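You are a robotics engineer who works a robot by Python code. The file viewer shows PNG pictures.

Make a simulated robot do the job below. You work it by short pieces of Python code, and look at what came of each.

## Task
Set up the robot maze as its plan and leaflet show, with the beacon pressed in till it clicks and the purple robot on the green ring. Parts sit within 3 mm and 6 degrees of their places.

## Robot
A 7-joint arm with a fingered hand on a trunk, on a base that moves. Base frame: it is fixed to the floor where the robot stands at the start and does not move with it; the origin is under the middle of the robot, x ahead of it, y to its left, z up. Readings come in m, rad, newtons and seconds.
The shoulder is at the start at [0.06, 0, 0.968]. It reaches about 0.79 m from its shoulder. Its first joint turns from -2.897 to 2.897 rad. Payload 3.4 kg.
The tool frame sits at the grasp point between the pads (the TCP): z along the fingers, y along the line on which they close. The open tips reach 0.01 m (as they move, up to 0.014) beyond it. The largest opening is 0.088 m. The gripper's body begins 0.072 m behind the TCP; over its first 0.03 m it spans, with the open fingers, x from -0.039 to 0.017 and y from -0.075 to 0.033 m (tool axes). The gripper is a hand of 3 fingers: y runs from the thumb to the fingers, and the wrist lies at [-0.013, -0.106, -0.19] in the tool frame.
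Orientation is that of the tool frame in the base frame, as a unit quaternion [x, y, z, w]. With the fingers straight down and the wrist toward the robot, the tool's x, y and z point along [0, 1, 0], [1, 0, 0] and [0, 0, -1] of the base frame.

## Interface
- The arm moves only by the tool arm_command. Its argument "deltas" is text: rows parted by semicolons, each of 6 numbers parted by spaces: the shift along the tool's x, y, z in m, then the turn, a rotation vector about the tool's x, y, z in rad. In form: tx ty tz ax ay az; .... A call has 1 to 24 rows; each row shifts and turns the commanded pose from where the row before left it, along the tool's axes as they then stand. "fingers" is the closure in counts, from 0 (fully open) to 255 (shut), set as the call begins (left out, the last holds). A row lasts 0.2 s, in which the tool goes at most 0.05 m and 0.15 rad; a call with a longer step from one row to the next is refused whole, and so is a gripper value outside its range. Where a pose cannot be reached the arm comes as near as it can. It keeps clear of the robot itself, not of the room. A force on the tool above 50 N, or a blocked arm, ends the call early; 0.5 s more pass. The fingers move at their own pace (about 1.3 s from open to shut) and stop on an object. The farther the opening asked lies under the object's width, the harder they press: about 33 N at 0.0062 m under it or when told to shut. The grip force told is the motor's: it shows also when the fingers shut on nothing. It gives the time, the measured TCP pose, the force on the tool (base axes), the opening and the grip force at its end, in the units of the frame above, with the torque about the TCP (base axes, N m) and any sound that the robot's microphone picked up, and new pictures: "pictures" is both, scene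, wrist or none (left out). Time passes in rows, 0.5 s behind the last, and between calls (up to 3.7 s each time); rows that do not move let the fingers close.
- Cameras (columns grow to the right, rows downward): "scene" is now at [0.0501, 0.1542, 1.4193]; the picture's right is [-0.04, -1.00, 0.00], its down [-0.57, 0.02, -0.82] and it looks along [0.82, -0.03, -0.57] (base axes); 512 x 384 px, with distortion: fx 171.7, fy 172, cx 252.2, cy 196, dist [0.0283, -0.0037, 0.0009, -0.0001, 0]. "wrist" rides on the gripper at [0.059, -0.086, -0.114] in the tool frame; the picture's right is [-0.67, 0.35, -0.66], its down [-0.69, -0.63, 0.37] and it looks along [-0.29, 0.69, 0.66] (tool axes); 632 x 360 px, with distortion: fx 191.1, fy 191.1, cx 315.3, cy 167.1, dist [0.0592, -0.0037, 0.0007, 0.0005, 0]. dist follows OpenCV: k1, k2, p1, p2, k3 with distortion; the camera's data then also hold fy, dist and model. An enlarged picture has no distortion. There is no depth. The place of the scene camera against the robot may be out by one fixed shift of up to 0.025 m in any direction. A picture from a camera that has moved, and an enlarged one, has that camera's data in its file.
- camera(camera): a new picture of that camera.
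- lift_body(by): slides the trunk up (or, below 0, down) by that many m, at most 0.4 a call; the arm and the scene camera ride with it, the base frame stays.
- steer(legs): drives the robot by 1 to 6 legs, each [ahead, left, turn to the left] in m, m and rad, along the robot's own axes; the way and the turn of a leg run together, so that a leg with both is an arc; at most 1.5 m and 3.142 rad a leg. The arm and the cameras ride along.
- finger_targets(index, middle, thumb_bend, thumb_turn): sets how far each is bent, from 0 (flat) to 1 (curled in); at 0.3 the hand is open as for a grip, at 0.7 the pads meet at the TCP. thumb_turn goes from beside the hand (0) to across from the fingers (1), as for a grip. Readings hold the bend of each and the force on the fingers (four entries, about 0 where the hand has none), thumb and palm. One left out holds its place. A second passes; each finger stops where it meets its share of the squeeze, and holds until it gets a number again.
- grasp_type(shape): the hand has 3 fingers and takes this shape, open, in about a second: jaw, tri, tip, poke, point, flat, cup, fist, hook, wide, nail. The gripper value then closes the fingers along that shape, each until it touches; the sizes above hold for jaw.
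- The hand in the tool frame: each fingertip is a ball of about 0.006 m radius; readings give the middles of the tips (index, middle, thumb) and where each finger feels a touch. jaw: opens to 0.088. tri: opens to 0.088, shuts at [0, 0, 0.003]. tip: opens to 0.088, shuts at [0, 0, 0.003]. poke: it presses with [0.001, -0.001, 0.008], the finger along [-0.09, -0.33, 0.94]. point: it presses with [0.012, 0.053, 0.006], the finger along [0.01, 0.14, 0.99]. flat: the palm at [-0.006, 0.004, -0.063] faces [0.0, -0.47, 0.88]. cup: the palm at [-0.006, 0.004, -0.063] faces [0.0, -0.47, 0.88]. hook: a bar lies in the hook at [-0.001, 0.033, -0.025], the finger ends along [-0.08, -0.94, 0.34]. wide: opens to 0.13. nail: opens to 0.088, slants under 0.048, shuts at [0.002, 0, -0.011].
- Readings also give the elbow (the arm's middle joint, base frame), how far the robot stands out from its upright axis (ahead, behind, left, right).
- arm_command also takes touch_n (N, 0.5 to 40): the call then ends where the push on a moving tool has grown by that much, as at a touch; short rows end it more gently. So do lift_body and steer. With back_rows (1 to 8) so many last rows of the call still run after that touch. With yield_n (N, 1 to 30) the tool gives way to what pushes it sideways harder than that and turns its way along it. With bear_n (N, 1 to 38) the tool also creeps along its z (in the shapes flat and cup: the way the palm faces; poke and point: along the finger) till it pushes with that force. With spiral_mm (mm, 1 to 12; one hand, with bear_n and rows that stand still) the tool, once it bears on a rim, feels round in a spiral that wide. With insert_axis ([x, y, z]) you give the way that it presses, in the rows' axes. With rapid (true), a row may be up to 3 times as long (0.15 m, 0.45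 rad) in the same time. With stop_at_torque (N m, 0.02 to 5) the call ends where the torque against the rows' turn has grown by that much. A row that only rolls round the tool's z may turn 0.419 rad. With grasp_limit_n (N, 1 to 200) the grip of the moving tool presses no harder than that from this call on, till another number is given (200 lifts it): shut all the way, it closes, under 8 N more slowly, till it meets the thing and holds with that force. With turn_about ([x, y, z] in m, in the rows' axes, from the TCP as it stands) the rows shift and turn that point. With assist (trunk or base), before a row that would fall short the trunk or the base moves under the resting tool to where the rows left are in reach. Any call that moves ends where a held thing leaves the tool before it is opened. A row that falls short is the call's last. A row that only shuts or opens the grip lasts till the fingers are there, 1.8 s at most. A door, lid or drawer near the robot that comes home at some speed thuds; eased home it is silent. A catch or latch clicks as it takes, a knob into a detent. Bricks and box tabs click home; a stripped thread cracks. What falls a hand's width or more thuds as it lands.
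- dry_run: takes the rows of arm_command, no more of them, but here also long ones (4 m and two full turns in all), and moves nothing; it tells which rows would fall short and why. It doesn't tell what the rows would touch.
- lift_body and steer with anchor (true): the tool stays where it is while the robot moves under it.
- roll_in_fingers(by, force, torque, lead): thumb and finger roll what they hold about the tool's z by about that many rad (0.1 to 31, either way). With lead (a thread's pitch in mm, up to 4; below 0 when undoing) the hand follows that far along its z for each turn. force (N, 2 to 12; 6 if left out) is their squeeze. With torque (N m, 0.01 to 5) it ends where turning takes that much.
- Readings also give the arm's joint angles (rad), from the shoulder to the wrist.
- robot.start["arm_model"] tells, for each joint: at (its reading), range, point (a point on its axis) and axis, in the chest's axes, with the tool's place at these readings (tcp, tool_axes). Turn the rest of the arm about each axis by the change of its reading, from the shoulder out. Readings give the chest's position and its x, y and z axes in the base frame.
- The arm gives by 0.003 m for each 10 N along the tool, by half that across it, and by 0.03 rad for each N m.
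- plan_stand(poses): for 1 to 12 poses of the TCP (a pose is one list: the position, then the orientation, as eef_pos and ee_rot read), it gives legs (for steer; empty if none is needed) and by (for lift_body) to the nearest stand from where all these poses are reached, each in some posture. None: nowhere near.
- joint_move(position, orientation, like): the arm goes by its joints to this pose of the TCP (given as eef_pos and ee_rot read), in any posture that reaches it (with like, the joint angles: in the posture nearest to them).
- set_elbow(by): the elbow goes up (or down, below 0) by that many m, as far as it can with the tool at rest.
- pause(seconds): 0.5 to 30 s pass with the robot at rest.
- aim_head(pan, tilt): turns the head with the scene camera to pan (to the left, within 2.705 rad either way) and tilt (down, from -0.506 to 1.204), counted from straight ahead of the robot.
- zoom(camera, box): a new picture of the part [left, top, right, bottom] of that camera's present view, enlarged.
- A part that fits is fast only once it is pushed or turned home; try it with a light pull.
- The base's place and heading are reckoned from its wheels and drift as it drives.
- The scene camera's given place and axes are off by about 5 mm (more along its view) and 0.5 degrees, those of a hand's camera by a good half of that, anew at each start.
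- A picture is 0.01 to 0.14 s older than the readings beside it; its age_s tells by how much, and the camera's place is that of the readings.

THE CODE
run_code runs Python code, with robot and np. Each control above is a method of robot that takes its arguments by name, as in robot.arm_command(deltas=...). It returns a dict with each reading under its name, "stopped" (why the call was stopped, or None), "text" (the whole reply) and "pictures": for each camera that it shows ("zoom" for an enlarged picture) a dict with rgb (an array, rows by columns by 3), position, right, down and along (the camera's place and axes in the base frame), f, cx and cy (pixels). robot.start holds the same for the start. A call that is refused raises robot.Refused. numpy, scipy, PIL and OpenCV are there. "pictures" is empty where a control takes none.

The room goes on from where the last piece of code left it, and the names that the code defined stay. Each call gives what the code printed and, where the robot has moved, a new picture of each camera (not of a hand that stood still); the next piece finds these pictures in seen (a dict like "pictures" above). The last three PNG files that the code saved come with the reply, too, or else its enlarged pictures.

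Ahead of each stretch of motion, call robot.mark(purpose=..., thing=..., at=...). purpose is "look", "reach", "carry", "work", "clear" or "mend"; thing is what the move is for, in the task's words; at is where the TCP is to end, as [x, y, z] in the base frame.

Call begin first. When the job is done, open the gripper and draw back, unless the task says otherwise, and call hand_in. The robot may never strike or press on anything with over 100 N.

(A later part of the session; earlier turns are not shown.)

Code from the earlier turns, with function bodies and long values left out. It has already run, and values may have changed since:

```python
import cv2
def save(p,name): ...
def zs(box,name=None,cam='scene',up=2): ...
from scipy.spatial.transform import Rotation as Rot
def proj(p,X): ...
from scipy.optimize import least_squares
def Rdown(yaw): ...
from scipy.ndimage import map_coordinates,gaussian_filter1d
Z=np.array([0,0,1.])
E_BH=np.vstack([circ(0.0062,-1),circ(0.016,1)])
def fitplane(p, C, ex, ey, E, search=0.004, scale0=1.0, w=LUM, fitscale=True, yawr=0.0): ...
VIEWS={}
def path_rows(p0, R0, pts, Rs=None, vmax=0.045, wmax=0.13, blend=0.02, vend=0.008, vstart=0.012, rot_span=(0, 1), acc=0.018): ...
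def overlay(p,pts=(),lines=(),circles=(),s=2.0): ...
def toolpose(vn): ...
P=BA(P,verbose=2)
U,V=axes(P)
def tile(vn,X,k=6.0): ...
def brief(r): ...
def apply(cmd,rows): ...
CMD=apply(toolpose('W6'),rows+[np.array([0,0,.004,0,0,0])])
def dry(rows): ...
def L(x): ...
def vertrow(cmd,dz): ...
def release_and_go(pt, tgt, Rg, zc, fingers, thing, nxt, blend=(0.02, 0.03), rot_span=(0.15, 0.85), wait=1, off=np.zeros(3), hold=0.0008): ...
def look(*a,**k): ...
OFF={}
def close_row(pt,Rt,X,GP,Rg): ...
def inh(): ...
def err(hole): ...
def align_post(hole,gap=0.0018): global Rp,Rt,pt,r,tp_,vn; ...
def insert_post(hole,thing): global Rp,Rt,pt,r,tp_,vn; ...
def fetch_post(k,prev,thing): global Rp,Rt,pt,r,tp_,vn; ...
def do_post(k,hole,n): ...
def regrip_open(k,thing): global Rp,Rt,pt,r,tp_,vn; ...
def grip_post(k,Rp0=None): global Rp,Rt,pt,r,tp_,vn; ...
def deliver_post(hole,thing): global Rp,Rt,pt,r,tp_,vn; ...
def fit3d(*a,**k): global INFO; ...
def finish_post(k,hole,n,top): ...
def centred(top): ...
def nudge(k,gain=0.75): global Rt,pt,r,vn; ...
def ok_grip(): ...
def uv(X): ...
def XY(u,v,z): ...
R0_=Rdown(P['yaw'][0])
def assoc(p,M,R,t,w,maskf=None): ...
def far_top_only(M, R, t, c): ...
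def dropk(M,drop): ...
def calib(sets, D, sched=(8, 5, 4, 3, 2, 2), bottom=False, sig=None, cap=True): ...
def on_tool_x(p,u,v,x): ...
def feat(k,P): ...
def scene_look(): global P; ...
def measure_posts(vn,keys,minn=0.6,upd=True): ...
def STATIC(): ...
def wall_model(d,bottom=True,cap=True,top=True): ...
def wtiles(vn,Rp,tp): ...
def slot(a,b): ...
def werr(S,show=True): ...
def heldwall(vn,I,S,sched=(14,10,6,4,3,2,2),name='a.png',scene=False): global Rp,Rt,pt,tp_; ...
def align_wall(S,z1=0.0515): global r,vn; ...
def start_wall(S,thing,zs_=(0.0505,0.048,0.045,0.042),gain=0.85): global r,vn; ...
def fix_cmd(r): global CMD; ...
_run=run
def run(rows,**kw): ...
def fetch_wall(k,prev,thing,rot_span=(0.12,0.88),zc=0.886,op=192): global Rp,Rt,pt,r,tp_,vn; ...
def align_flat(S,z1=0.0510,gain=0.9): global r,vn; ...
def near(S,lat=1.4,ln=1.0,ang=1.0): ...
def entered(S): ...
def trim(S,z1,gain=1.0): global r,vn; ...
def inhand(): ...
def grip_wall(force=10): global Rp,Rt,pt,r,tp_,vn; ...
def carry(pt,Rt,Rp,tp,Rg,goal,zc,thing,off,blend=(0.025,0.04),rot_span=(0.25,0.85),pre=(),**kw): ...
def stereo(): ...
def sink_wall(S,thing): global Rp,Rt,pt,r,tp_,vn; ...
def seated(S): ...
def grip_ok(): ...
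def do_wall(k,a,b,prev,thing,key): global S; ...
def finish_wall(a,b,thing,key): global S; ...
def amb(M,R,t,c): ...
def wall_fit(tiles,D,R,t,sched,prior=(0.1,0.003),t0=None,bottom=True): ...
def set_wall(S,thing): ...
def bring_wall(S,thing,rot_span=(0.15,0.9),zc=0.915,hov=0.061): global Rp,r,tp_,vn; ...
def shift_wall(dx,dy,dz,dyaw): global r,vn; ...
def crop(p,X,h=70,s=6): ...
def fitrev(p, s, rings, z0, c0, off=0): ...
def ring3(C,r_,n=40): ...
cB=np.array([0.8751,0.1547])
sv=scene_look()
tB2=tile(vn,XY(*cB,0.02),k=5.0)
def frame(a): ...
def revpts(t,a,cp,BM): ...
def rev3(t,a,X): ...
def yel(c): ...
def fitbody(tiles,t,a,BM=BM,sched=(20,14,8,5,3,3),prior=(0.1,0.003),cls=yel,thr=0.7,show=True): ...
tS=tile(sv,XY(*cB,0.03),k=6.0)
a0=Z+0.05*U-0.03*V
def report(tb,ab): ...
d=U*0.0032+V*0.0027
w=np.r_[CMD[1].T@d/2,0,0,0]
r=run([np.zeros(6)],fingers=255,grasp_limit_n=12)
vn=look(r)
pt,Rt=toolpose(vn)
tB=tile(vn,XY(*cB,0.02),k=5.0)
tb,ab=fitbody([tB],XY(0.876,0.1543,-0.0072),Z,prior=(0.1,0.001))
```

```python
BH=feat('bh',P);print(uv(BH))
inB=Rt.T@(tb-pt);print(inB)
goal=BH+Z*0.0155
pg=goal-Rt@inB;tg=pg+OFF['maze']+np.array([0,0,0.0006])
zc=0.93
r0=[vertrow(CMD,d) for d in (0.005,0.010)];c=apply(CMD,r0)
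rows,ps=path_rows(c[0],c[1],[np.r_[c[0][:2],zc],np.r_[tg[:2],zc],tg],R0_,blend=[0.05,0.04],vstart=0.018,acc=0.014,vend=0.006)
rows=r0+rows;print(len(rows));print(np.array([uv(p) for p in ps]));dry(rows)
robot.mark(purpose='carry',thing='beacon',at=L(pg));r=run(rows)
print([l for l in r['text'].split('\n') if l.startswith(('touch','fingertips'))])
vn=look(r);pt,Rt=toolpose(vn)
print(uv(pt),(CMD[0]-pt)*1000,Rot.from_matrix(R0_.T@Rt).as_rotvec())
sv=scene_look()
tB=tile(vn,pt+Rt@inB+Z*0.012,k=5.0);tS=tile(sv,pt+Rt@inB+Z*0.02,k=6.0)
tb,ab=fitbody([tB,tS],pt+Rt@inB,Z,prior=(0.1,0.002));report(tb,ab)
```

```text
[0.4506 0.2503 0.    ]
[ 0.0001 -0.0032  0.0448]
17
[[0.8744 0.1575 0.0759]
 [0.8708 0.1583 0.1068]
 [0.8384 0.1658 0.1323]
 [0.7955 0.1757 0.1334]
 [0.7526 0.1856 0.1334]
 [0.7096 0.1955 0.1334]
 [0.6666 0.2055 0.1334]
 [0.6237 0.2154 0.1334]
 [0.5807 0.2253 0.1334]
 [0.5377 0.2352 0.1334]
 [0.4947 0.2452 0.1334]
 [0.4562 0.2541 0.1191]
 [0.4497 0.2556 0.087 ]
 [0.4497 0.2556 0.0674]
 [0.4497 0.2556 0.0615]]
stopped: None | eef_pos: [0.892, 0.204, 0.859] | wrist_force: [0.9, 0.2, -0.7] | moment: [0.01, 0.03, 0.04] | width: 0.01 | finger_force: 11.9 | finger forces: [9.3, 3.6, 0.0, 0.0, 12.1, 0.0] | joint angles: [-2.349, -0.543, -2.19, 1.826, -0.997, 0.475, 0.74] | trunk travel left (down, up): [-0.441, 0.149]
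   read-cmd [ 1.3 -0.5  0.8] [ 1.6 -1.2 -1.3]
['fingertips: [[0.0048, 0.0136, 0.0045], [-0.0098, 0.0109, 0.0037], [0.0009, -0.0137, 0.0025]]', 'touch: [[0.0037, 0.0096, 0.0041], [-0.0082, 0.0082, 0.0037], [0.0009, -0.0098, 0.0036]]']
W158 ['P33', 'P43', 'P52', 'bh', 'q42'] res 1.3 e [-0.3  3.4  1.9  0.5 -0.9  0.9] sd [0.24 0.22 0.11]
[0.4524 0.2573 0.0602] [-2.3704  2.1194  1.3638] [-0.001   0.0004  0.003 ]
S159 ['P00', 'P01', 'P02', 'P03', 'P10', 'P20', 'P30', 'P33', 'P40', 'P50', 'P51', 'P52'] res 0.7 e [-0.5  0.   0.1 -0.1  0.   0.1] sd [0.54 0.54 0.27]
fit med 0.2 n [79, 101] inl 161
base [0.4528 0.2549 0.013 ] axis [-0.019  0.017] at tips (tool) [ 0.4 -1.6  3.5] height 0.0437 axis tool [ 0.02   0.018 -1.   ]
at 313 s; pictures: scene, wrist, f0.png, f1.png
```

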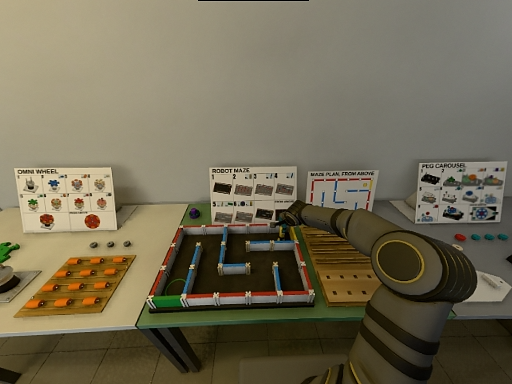

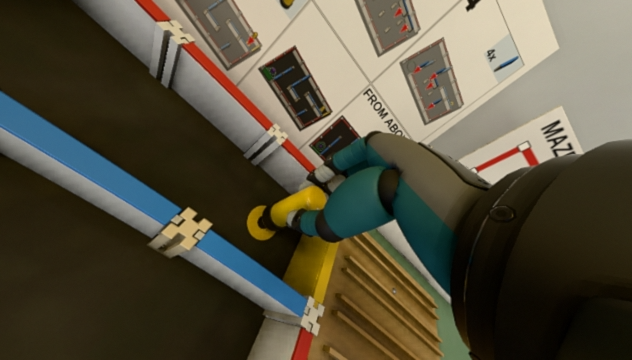

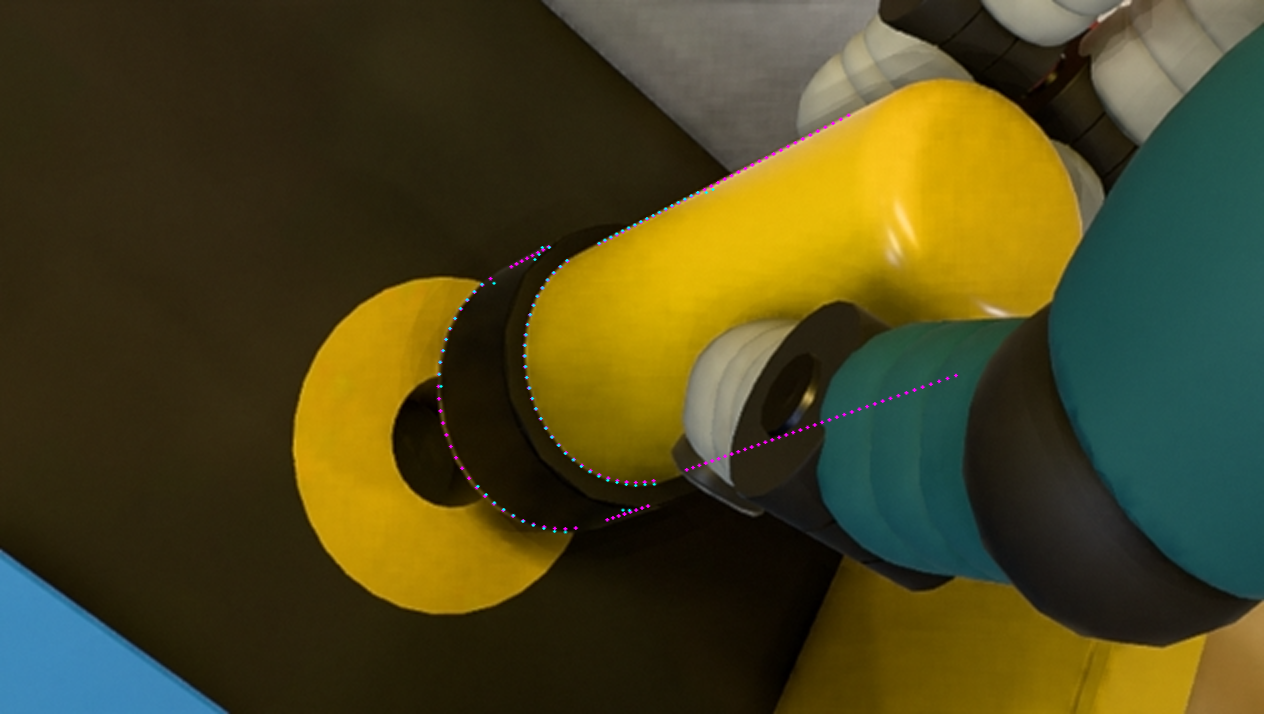

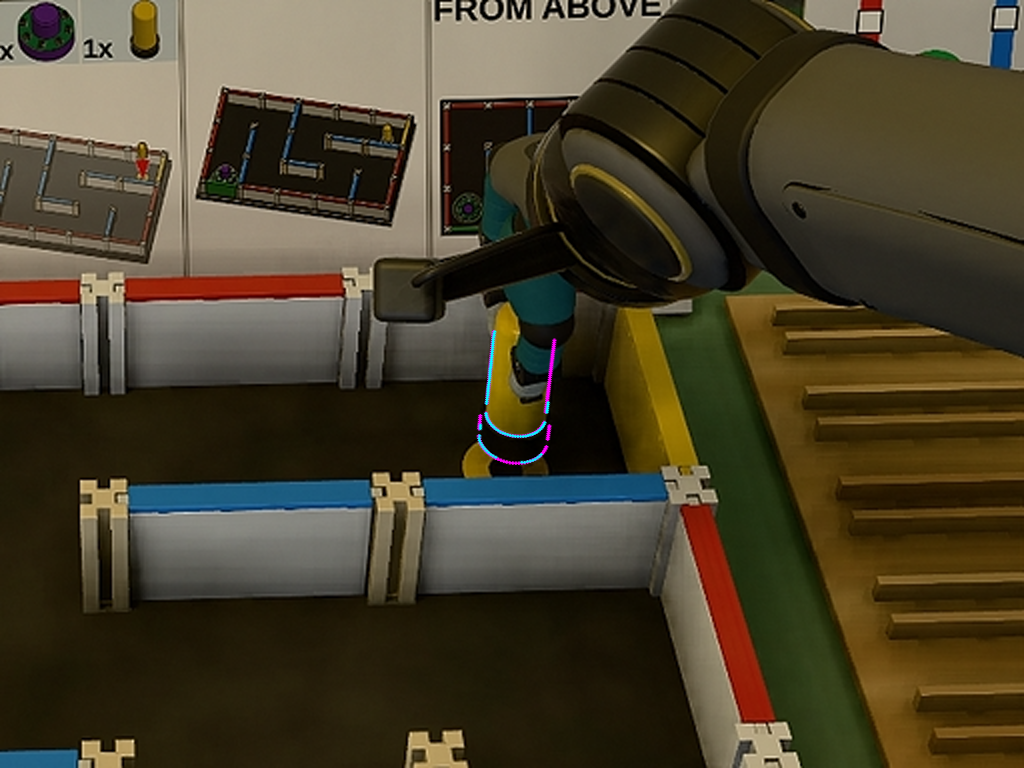

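```python
q=crop(tS,BH+Z*0.012,h=60)
im=cv2.resize(q['rgb'],None,fx=8,fy=8,interpolation=cv2.INTER_CUBIC).astype(float);im=(255*(im/255)**0.55).astype(np.uint8);save(im,'p1.png')
tR=tile(vn,BH+Z*0.004,k=6.0)
im=overlay(tR,lines=[ring3(BH,0.0062),ring3(BH,0.016)],s=2).astype(float);im=(255*(im/255)**0.55).astype(np.uint8);save(im,'p2.png')
f=fitplane(tR,BH,U,V,E_BH,search=0.002);print(uv(f['C']),f['scale'],f['rms'],f['n'])
for zp in (0.013,0.0147,0.0165):
    t0=tb+(tB['position']-tb)*(zp-uv(tb)[2])/(tB['position'][2]-tb[2])
    t1,a1=fitbody([tB,tS],t0,ab,prior=(0.1,0.0001),show=False,sched=(4,3,3));report(t1,a1)
t1,a1=fitbody([tB],tb,ab,prior=(0.1,0.01),show=False,sched=(4,3,3));report(t1,a1)
```

```text
[0.4506 0.2504 0.    ] 1.0117343935065508 1.4553682521622059e-05 0.6145833333333334
fit med 0.19 n [79, 102] inl 161
base [0.4528 0.2549 0.013 ] axis [-0.019  0.017] at tips (tool) [ 0.4 -1.6  3.5] height 0.0437 axis tool [ 0.02   0.018 -1.   ]
fit med 0.36 n [77, 99] inl 142
base [0.4523 0.2541 0.0147] axis [-0.014  0.014] at tips (tool) [ 0.7 -2.6  3.5] height 0.042 axis tool [ 0.014  0.015 -1.   ]
fit med 0.59 n [74, 101] inl 111
base [0.4515 0.2532 0.0165] axis [-0.006  0.013] at tips (tool) [ 1.1 -3.6  3.5] height 0.0402 axis tool [ 0.006  0.014 -1.   ]
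fit med 0.13 n [74] inl 67
base [0.4518 0.2535 0.0165] axis [-0.025 -0.005] at tips (tool) [ 1.6 -4.   3.5] height 0.0402 axis tool [ 0.026 -0.004 -1.   ]
at 313 s; pictures: p1.png, p2.png
```

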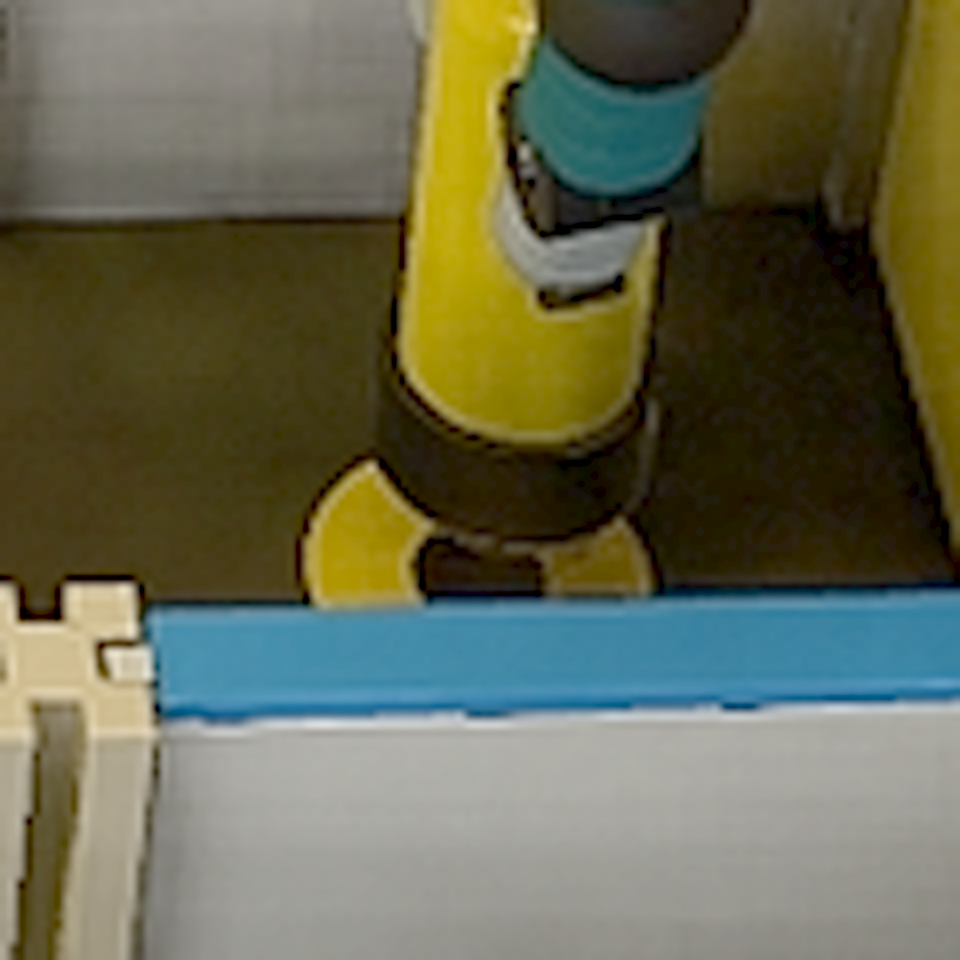

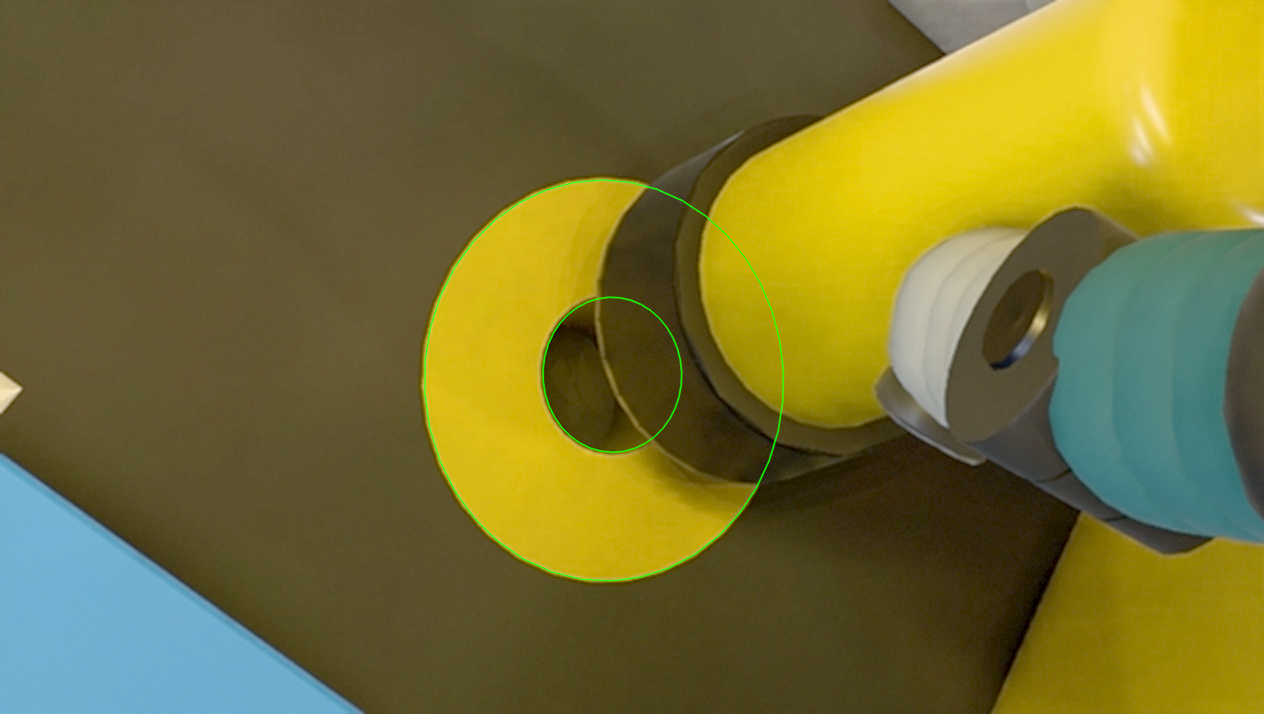

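```python
tb=XY(0.4523,0.2541,0.0147);ab=Z-0.016*U+0.010*V;ab/=np.linalg.norm(ab)
inB=Rt.T@(tb-pt);axB=Rt.T@ab
def align(pt,Rt,tb,ab,goal,gain=1.0):
    dR=Rot.from_rotvec(np.cross(ab,Z)*gain).as_matrix();pg=goal+dR@(pt-tb);return pg,dR
pg,dR=align(pt,Rt,tb,ab,BH+Z*0.011)
rows,ps=path_rows(CMD[0],CMD[1],[CMD[0]+pg-pt],dR@CMD[1],vstart=0.003,acc=0.0,vend=0.003)
print(len(rows),(pg-pt)*1000)
robot.mark(purpose='carry',thing='beacon',at=L(pg));r=run(rows)
vn=look(r);pt,Rt=toolpose(vn)
print(uv(pt),(CMD[0]-pt)*1000,Rot.from_matrix(R0_.T@Rt).as_rotvec())
sv=scene_look()
tB=tile(vn,pt+Rt@inB+Z*0.012,k=5.0);tS=tile(sv,pt+Rt@inB+Z*0.02,k=6.0)
print('pred',uv(pt+Rt@inB))
tb,ab=fitbody([tB,tS],pt+Rt@inB,Rt@axB,prior=(0.1,0.0003),sched=(10,6,4,3,3));report(tb,ab)
t1,a1=fitbody([tB],pt+Rt@inB,Rt@axB,prior=(0.02,0.0002),show=False,sched=(6,4,3,3));report(t1,a1)
f=fitplane(tile(vn,BH+Z*0.004,k=6.0),BH,U,V,E_BH,search=0.002);print(uv(f['C']),f['scale'],f['rms'],f['n'])
```

```text
2 [-4.3143 -0.2466 -3.6787]
stopped: None | eef_pos: [0.8855, 0.2047, 0.8548] | wrist_force: [0.4, -0.3, -0.2] | moment: [0.01, 0.02, -0.01] | width: 0.01 | finger_force: 11.8 | finger forces: [9.3, 3.7, 0.0, 0.1, 12.1, 0.0] | joint angles: [-2.332, -0.525, -2.192, 1.864, -1.002, 0.428, 0.763] | trunk travel left (down, up): [-0.441, 0.149]
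   read-cmd [-0.9  0.4  0.3] [ 5.4 -0.  -1.3]
W160 ['P33', 'P43', 'P52', 'q42'] res 1.1 e [0.7 2.7 1.1 0.6 0.1 0.6] sd [0.3  0.23 0.12]
[0.451  0.2527 0.0569] [-1.878   1.7793  0.921 ] [-0.0127  0.0199  0.0026]
S161 ['P00', 'P01', 'P02', 'P03', 'P10', 'P20', 'P30', 'P33', 'P40', 'P50', 'P51', 'P52'] res 0.7 e [-0.5  0.1  0.2 -0.1  0.   0. ] sd [0.54 0.54 0.27]
pred [0.45   0.25   0.0114]
fit med 0.34 n [97, 109] inl 182
base [0.4501 0.2502 0.0112] axis [-0.001 -0.003] at tips (tool) [ 0.9 -2.6  3.5] height 0.0423 axis tool [ 0.021  0.01  -1.   ]
fit med 0.21 n [97] inl 81
base [0.45   0.2501 0.0115] axis [-0.004 -0.005] at tips (tool) [ 1.1 -2.8  3.5] height 0.0419 axis tool [ 0.024  0.008 -1.   ]
[0.4506 0.2503 0.    ] 1.0356719776737198 1.9974764121891326e-05 0.3958333333333333
at 314 s; pictures: scene, wrist, f0.png, f1.png
```

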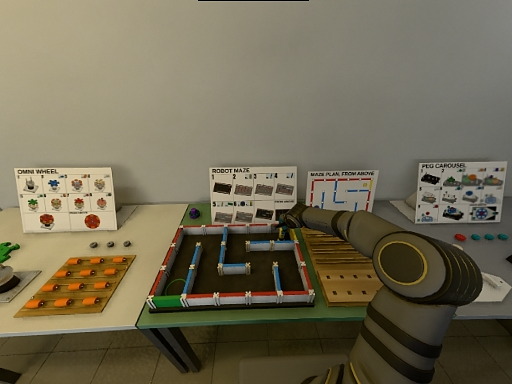

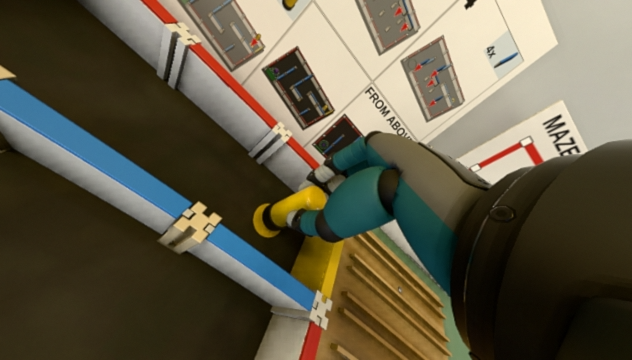

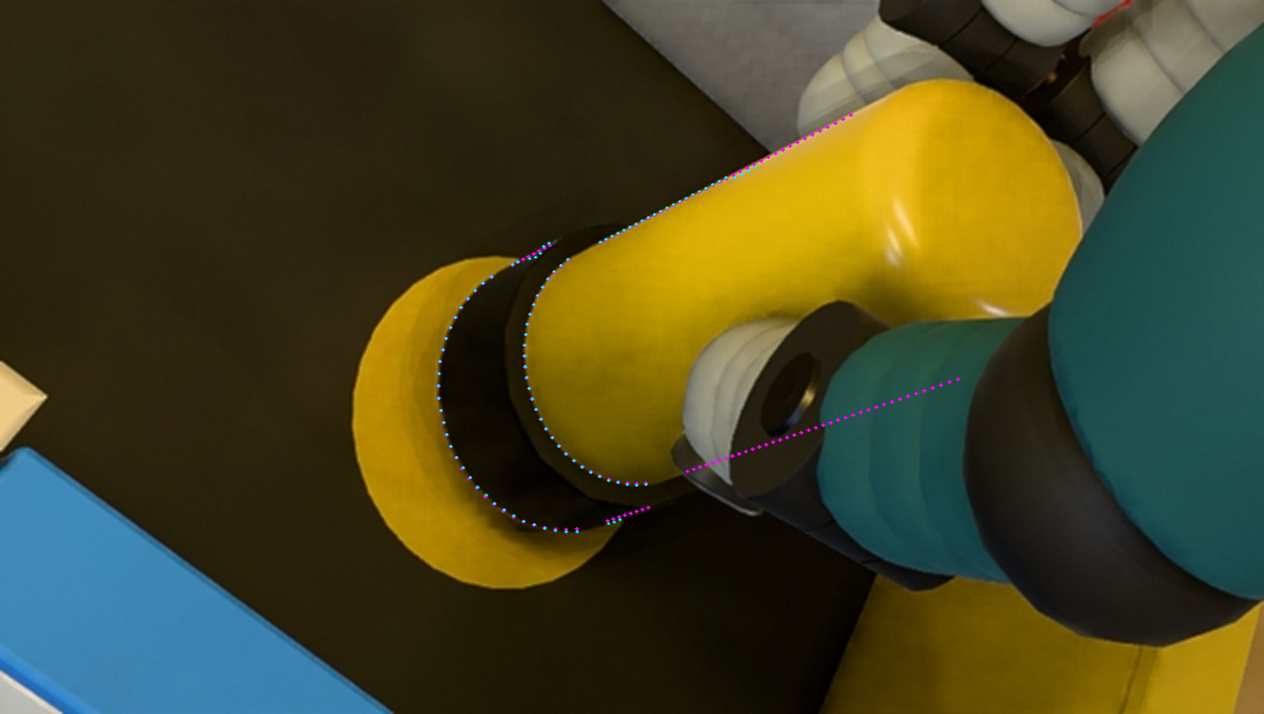

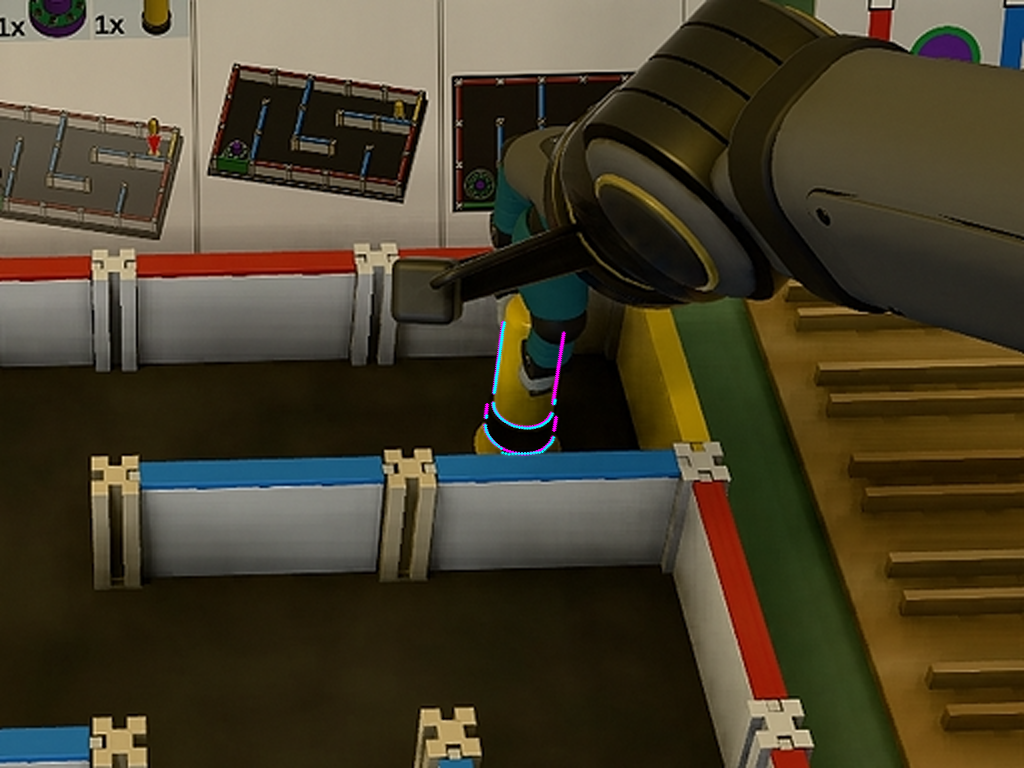

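```python
inB=Rt.T@(tb-pt);axB=Rt.T@ab
rows=[np.r_[CMD[1].T@(U*0.0004-Z*0.0015),0,0,0]]+[vertrow(CMD,-0.0015)]*8
robot.mark(purpose='carry',thing='beacon',at=L(pt-Z*0.0112))
r=run(rows,touch_n=4)
def chkB(r):
    global vn,pt,Rt,tb,ab,tB
    print([l for l in r['text'].split('\n') if l.startswith(('touch','fingertips','sound'))])
    vn=look(r);pt,Rt=toolpose(vn)
    print(uv(pt),(CMD[0]-pt)*1000,Rot.from_matrix(R0_.T@Rt).as_rotvec())
    tB=tile(vn,pt+Rt@inB+Z*0.012,k=5.0);print('pred',uv(pt+Rt@inB))
    tb,ab=fitbody([tB],pt+Rt@inB,Rt@axB,prior=(0.05,0.001),sched=(14,10,6,4,3,3));report(tb,ab)
    o=tB['position'];d=tb-o;k=((BH-o)[:2]@d[:2])/(d[:2]@d[:2]);print('if over the socket:',uv(o+k*d))
chkB(r)
```

```text
stopped: stopped in row 9: the force on the tool changed by as much as was asked; the commanded pose now lies on the row's line, as far along as the tool got | eef_pos: [0.8848, 0.2047, 0.8449] | wrist_force: [-2.6, -0.5, 0.9] | moment: [0.01, 0.02, -0.05] | width: 0.0107 | finger_force: 12.0 | finger forces: [9.0, 4.1, 0.0, 0.1, 13.9, 0.0] | joint angles: [-2.342, -0.55, -2.203, 1.874, -1.077, 0.419, 0.827] | trunk travel left (down, up): [-0.441, 0.149] | heard: snap | stopped in row 9: the force on the tool changed by as much as was asked; the commanded pose now lies on the row's line, as far along as the tool got
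   read-cmd [-1.7  0.8  3.9] [ 5.4 -0.  -1.3]
['fingertips: [[0.0048, 0.0136, 0.0045], [-0.0101, 0.0112, 0.0031], [0.0006, -0.015, 0.0028]]', 'touch: [[0.0047, 0.0104, 0.0043], [-0.0077, 0.0074, 0.0023], [-0.0007, -0.0109, 0.0031]]']
W162 ['P33', 'P43', 'P52', 'q42'] res 1.1 e [ 0.3  2.2 -0.6  0.5 -0.5  0.9] sd [0.28 0.21 0.11]
[0.4504 0.2521 0.0465] [-1.0969  0.9527  0.4866] [-0.0133  0.0199  0.0026]
pred [0.4495 0.2497 0.0007]
fit med 0.11 n [108] inl 104
base [0.4497 0.2492 0.0025] axis [-0.015 -0.019] at tips (tool) [ 1.2 -3.8  3.5] height 0.0404 axis tool [ 0.034 -0.006 -0.999]
if over the socket: [0.4505 0.2504 0.0003]
at 317 s; pictures: scene, wrist, f0.png
```

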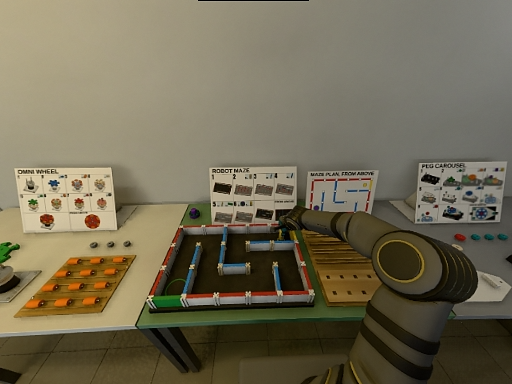

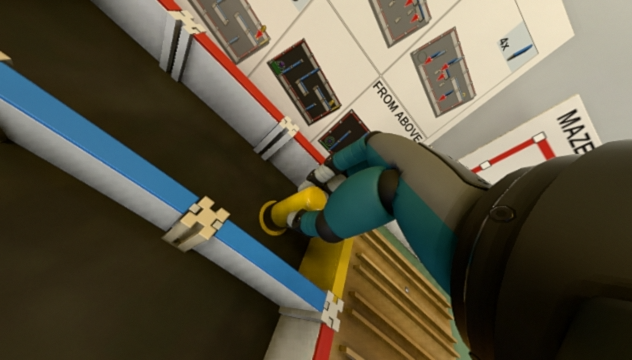

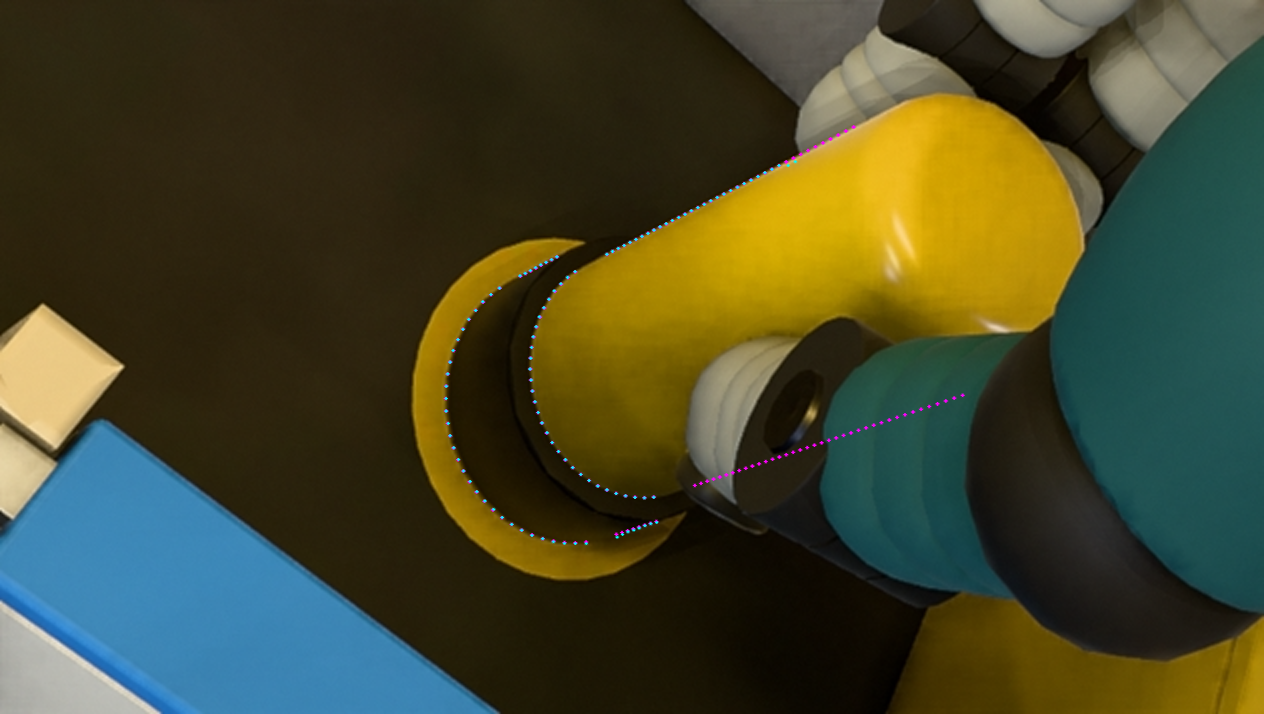

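```python
print(r['text'])
robot.mark(purpose='work',thing='beacon',at=L(pt+Z*0.002))
rows=[vertrow(CMD,0.0006)]*4+[np.zeros(6)]*3
c0=CMD
r=_run(rows,touch_n=2.5)
print(r['text'])
chkB(r)
```

```text
t: 316.7
eef_pos: [0.8848, 0.2047, 0.8449]
ee_rot: [0.602, 0.799, 0.011, -0.005]
wrist_force: [-2.6, -0.5, 0.9]
moment: [0.01, 0.02, -0.05]
width: 0.0107
finger_force: 12.0
shape: jaw
bend: [0.63, 0.66, 0.64, 1.0]
finger forces: [9.0, 4.1, 0.0, 0.1, 13.9, 0.0]
fingertips: [[0.0048, 0.0136, 0.0045], [-0.0101, 0.0112, 0.0031], [0.0006, -0.015, 0.0028]]
touch: [[0.0047, 0.0104, 0.0043], [-0.0077, 0.0074, 0.0023], [-0.0007, -0.0109, 0.0031]]
joint angles: [-2.342, -0.55, -2.203, 1.874, -1.077, 0.419, 0.827]
elbow: [0.561, 0.0008, 1.1763]
joints allow a turn about the tool's z of: [1.92, -2.094]
trunk travel left (down, up): [-0.441, 0.149]
robot x, y, heading: [0.353, 0.0357, 0.287]
stands out: [0.602, 0.256, 0.257, 0.241]
chest position: [0.3541, 0.0369, 0.9679]
chest axes: [[0.9587, 0.2845, 0.0005], [-0.2845, 0.9587, -0.0003], [-0.0006, 0.0001, 1.0]]
head pan, tilt: [-0.037, 0.613]
heard: snap
stopped in row 9: the force on the tool changed by as much as was asked; the commanded pose now lies on the row's line, as far along as the tool got
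stopped: stopped in row 5: the force on the tool changed by as much as was asked; the commanded pose now lies on the row's line, as far along as the tool got | eef_pos: [0.8845, 0.2045, 0.8451] | wrist_force: [-0.4, -0.1, 0.2] | moment: [0.01, -0.04, -0.03] | width: 0.0106 | finger_force: 12.5 | finger forces: [9.7, 4.2, 0.0, 0.0, 12.8, 0.0] | joint angles: [-2.339, -0.546, -2.201, 1.878, -1.077, 0.415, 0.829] | trunk travel left (down, up): [-0.441, 0.149] | stopped in row 5: the force on the tool changed by as much as was asked; the commanded pose now lies on the row's line, as far along as the tool got
   read-cmd [-2.   0.6 -0.9] [ 5.4 -0.  -1.3]
t: 318.2
eef_pos: [0.8845, 0.2045, 0.8451]
ee_rot: [0.602, 0.799, 0.011, -0.005]
wrist_force: [-0.4, -0.1, 0.2]
moment: [0.01, -0.04, -0.03]
width: 0.0106
finger_force: 12.5
shape: jaw
bend: [0.63, 0.66, 0.66, 1.0]
finger forces: [9.7, 4.2, 0.0, 0.0, 12.8, 0.0]
fingertips: [[0.0048, 0.0136, 0.0045], [-0.0094, 0.0114, 0.003], [0.0006, -0.015, 0.0028]]
touch: [[0.0042, 0.0101, 0.0041], [-0.0073, 0.0083, 0.0035], [0.0004, -0.0114, 0.0026]]
joint angles: [-2.339, -0.546, -2.201, 1.878, -1.077, 0.415, 0.829]
elbow: [0.5589, 0.0022, 1.1808]
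joints allow a turn about the tool's z of: [1.92, -2.094]
trunk travel left (down, up): [-0.441, 0.149]
robot x, y, heading: [0.353, 0.0357, 0.287]
stands out: [0.601, 0.256, 0.257, 0.241]
chest position: [0.3544, 0.0371, 0.968]
chest axes: [[0.9587, 0.2845, 0.0002], [-0.2845, 0.9587, -0.0004], [-0.0003, 0.0003, 1.0]]
head pan, tilt: [-0.037, 0.613]
stopped in row 5: the force on the tool changed by as much as was asked; the commanded pose now lies on the row's line, as far along as the tool got
['fingertips: [[0.0048, 0.0136, 0.0045], [-0.0094, 0.0114, 0.003], [0.0006, -0.015, 0.0028]]', 'touch: [[0.0042, 0.0101, 0.0041], [-0.0073, 0.0083, 0.0035], [0.0004, -0.0114, 0.0026]]']
W163 ['P33', 'P43', 'P52', 'q42'] res 1.0 e [-0.1  2.4 -0.7  0.5 -0.6  0.9] sd [0.28 0.21 0.1 ]
[0.4505 0.2518 0.0467] [-0.7841  1.1397  2.6661] [-0.0141  0.0196  0.0026]
pred [0.4496 0.2494 0.0009]
fit med 0.11 n [109] inl 102
base [0.4497 0.2492 0.0025] axis [-0.014 -0.023] at tips (tool) [ 1.2 -3.6  3.5] height 0.0407 axis tool [ 0.033 -0.009 -0.999]
if over the socket: [0.4505 0.2504 0.0003]
at 318 s; pictures: scene, wrist, f0.png
```

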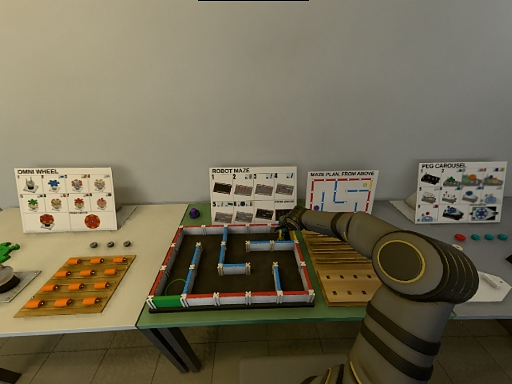

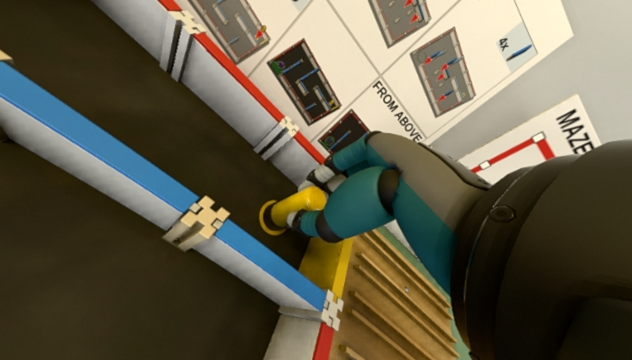

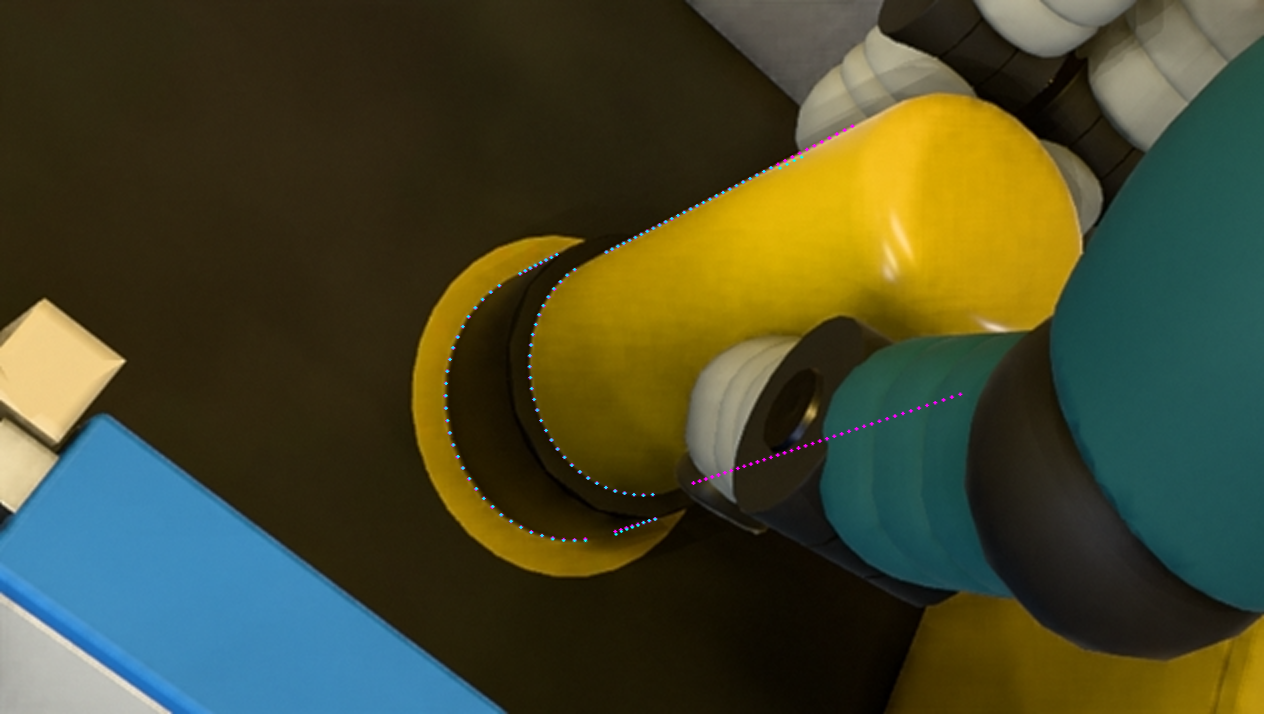

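```python
p=CMD[0].copy();p[2]=0.8448;CMD=(p,CMD[1])
robot.mark(purpose='work',thing='beacon',at=L(pt+Z*0.0015))
r=run([vertrow(CMD,0.0008)]*2+[np.zeros(6)]*4)
chkB(r)
```

```text
stopped: None | eef_pos: [0.8849, 0.205, 0.8449] | wrist_force: [-3.1, -0.8, -3.6] | mean force: [-2.69, -0.38, -3.92] | moment: [0.01, 0.0, 0.01] | width: 0.0105 | finger_force: 11.8 | finger forces: [8.7, 3.4, 0.0, 0.0, 13.4, 0.0] | joint angles: [-2.337, -0.548, -2.197, 1.874, -1.072, 0.421, 0.824] | trunk travel left (down, up): [-0.441, 0.149]
   read-cmd [-1.6  1.1 -1.5] [ 5.   2.8 -1.3]
['fingertips: [[0.0048, 0.0136, 0.0045], [-0.0094, 0.0114, 0.003], [0.0006, -0.015, 0.0028]]', 'touch: [[0.0038, 0.0099, 0.0033], [-0.0072, 0.0087, 0.0031], [-0.0002, -0.0111, 0.0027]]']
W164 ['P33', 'P43', 'P52', 'q42'] res 1.0 e [ 0.3  2.2  1.1  0.5 -1.   1. ] sd [0.28 0.21 0.1 ]
[0.4505 0.252  0.0471] [-1.0276  1.1206  2.6637] [-0.0126  0.0191  0.0028]
pred [0.4497 0.2496 0.0013]
fit med 0.12 n [109] inl 105
base [0.4497 0.2492 0.0027] axis [-0.014 -0.024] at tips (tool) [ 1.4 -3.9  3.5] height 0.0409 axis tool [ 0.033 -0.012 -0.999]
if over the socket: [0.4505 0.2504 0.0004]
at 319 s; pictures: scene, wrist, f0.png
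```

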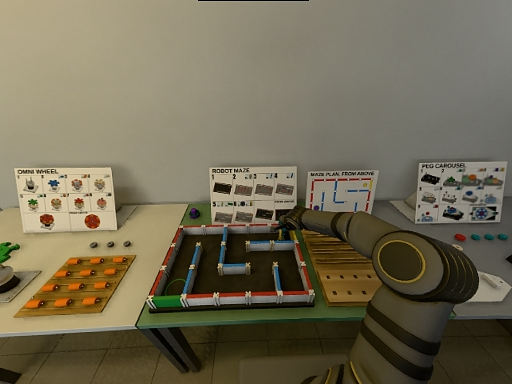

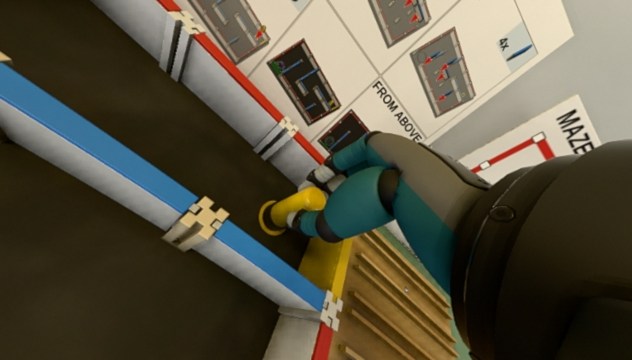

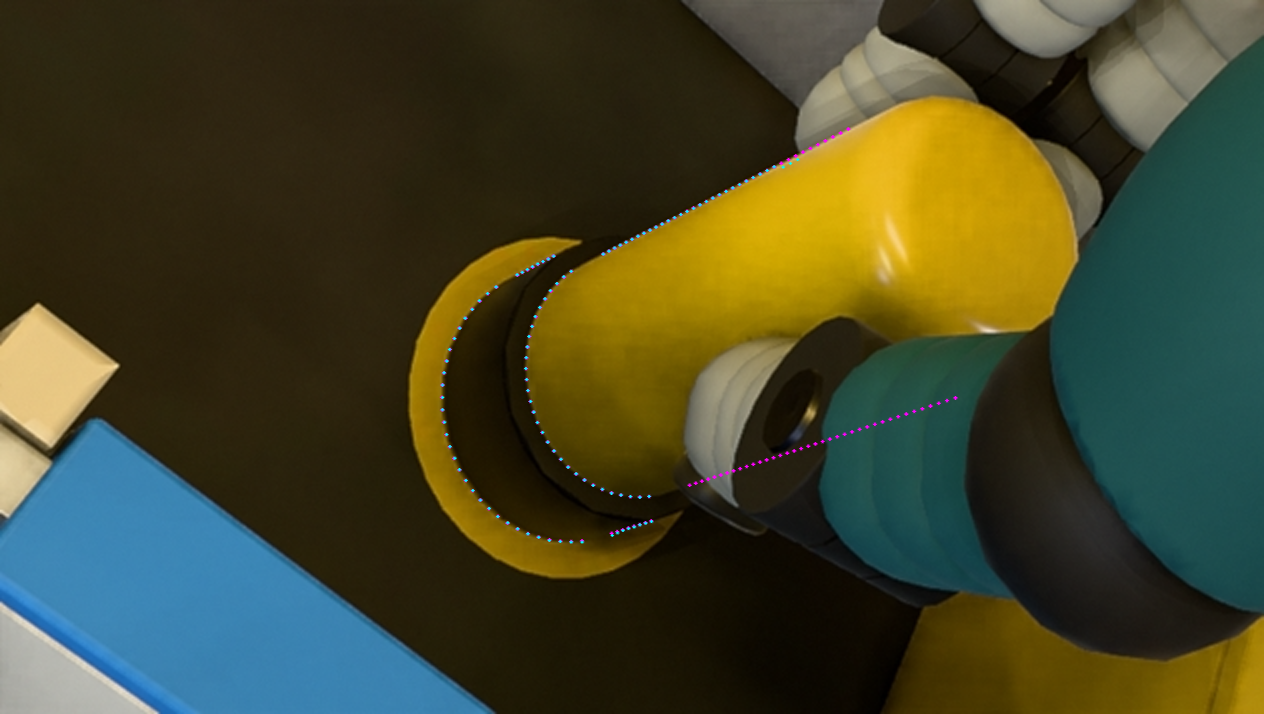

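```python
yaw0=np.arctan2(V[1],V[0]);print(yaw0,P['yaw'])
RO=np.array([0.014,0.449]);RG=np.array([0.050,0.0505])
def pose(X,R):return L(X)+L(Rot.from_matrix(R).as_quat())
for ps_ in (0,0.2,0.4,0.6):
    Rg=Rdown(yaw0+ps_)
    o=robot.plan_stand(poses=[pose(XY(*RO,0.02),Rg),pose(XY(*RO,0.13),Rg),pose(XY(*RG,0.13),R0_),pose(XY(*RG,0.037),R0_)])
    print(ps_,o['text'])
print(robot.start['arm_model'])
s=robot.camera(camera='scene')['pictures']['scene']
z=zs([130,264,390,384],'z1.png',up=1)
im=z['rgb'].astype(float);save((255*(im/255)**0.55).astype(np.uint8),'z1.png')
z=zs([110,290,250,384],'z2.png',up=1)
im=z['rgb'].astype(float);save((255*(im/255)**0.55).astype(np.uint8),'z2.png')
```

```text
0.2807415790547759 [0.2807]
0 legs: [[0.225, 0.15, 0.0]]
by: -0.1
0.2 legs: [[0.3, 0.075, 0.0], [0.0, 0.0, 0.262]]
by: -0.1
0.4 legs: [[0.3, 0.075, 0.0], [0.0, 0.0, 0.262]]
by: -0.1
0.6 legs: [[0.3, 0.075, 0.0], [0.0, 0.0, 0.262]]
by: -0.1
{'at': [0.26704, -0.2529, -0.71157, 1.97641, 0.43057, 1.02503, -1.15715], 'range': [[-2.86234, 2.86234], [-1.46608, 2.05949], [-2.56563, 2.56563], [0.03491, 2.56563], [-2.86234, 2.86234], [-2.00713, 2.00713], [-3.00197, 3.00197]], 'point': [[0.0606, -0.0002, -0.1532], [0.0608, -0.0002, 0.0003], [0.042, 0.0049, 0.076], [0.0165, -0.0113, 0.2589], [0.0744, -0.0981, 0.2712], [0.1983, -0.2634, 0.2272], [0.2404, -0.2634, 0.1713]], 'axis': [[-0.0008, 0.0002, -1.0], [0.2639, 0.9645, 0.0], [-0.2405, 0.0658, 0.9684], [0.8099, 0.5636, 0.1628], [0.5865, -0.7826, -0.2085], [0.7318, 0.4017, 0.5506], [0.6012, 0.0001, -0.7991]], 'slides': [False, False, False, False, False, False, False], 'tcp': [0.3041, -0.2507, 0.0373], 'tool_axes': [[0.0001, 1.0, 0.0002], [1.0, -0.0001, -0.0008], [-0.0008, 0.0002, -1.0]]}
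at 319 s; pictures: scene, wrist, z1.png, z2.png
```

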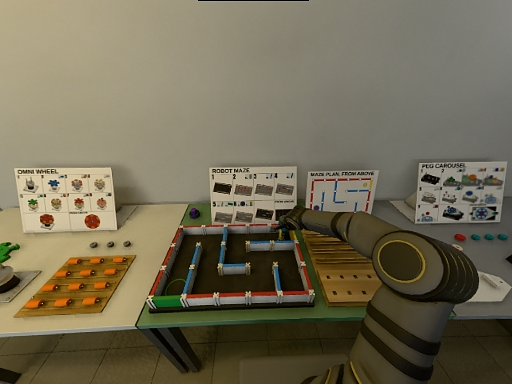

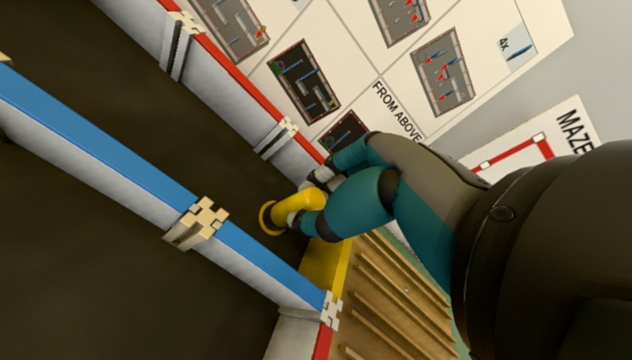

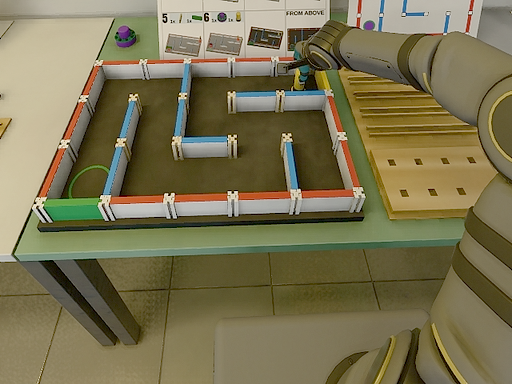

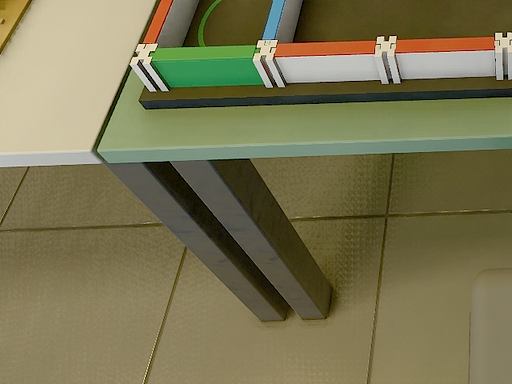

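```python
sv=scene_look()
tL=tile(sv,XY(0.03,0.0,-0.70),k=5.0)
im=overlay(tL,s=1.0).astype(float);save((255*(im/255)**0.55).astype(np.uint8),'z2.png')
c=[]
for k,p in VIEWS.items():
    if p.get('cam')!='wrist':continue
    n=0
    for zz in (-0.05,-0.1,-0.2,-0.3,-0.4):
        X=XY(0.463,-0.16,zz);d=X-p['position']
        if d@p['along']<0.05:continue
        x,y=d@p['right']/(d@p['along']),d@p['down']/(d@p['along'])
        if abs(x)<1.45 and -0.83<y<0.93:n+=1
    if n:c.append((n,k,uv(p['position']).round(3),'rgb' in p))
print(sorted(c,key=lambda x:-x[0])[:15])
print(robot.start['text'])
```

```text
S165 ['P00', 'P01', 'P02', 'P03', 'P10', 'P20', 'P30', 'P33', 'P40', 'P43', 'P50', 'P51', 'P52'] res 0.8 e [-0.5  0.1  0.1 -0.   0.   0.1] sd [0.52 0.52 0.24]
[(5, 'W2', array([ 0.682, -0.04 ,  0.2  ]), False), (5, 'W3', array([ 0.681, -0.041,  0.155]), False), (5, 'W4', array([ 0.681, -0.041,  0.155]), False), (5, 'W9', array([0.682, 0.014, 0.155]), False), (5, 'W10', array([0.678, 0.015, 0.154]), False), (5, 'W11', array([0.678, 0.015, 0.153]), False), (5, 'W12', array([0.689, 0.032, 0.155]), False), (5, 'W13', array([0.679, 0.015, 0.154]), False), (5, 'W14', array([0.679, 0.015, 0.154]), False), (5, 'W18', array([ 0.726, -0.04 ,  0.153]), False), (5, 'W19', array([ 0.727, -0.041,  0.152]), False), (5, 'W23', array([0.73 , 0.014, 0.153]), False), (5, 'W24', array([0.73 , 0.014, 0.153]), False), (5, 'W28', array([ 0.78 , -0.043,  0.153]), False), (5, 'W29', array([ 0.78 , -0.043,  0.153]), False)]
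t: 0.0
eef_pos: [0.3032, -0.2505, 1.0053]
ee_rot: [0.707, 0.707, 0.0, 0.0]
wrist_force: [-0.6, 0.0, 1.0]
moment: [0.02, -0.04, 0.03]
width: 0.0874
finger_force: 0.1
shape: jaw
bend: [0.3, 0.3, 0.3, 0.97]
finger forces: [0.1, 0.0, 0.0, 0.0, 0.1, 0.0]
fingertips: [[0.0054, 0.0494, 0.002], [-0.0085, 0.0503, 0.0027], [-0.0001, -0.0499, 0.0013]]
joint angles: [0.267, -0.253, -0.712, 1.976, 0.431, 1.025, -1.157]
elbow: [0.0164, -0.011, 1.2259]
trunk travel left (down, up): [-0.441, 0.149]
robot x, y, heading: [0.0016, 0.0017, -0.003]
stands out: [0.366, 0.245, 0.237, 0.312]
chest position: [0.0, -0.0005, 0.968]
chest axes: [[1.0, 0.0, 0.0008], [0.0, 1.0, -0.0002], [-0.0008, 0.0002, 1.0]]
head pan, tilt: [-0.037, 0.613]
at 319 s; pictures: z2.png
```

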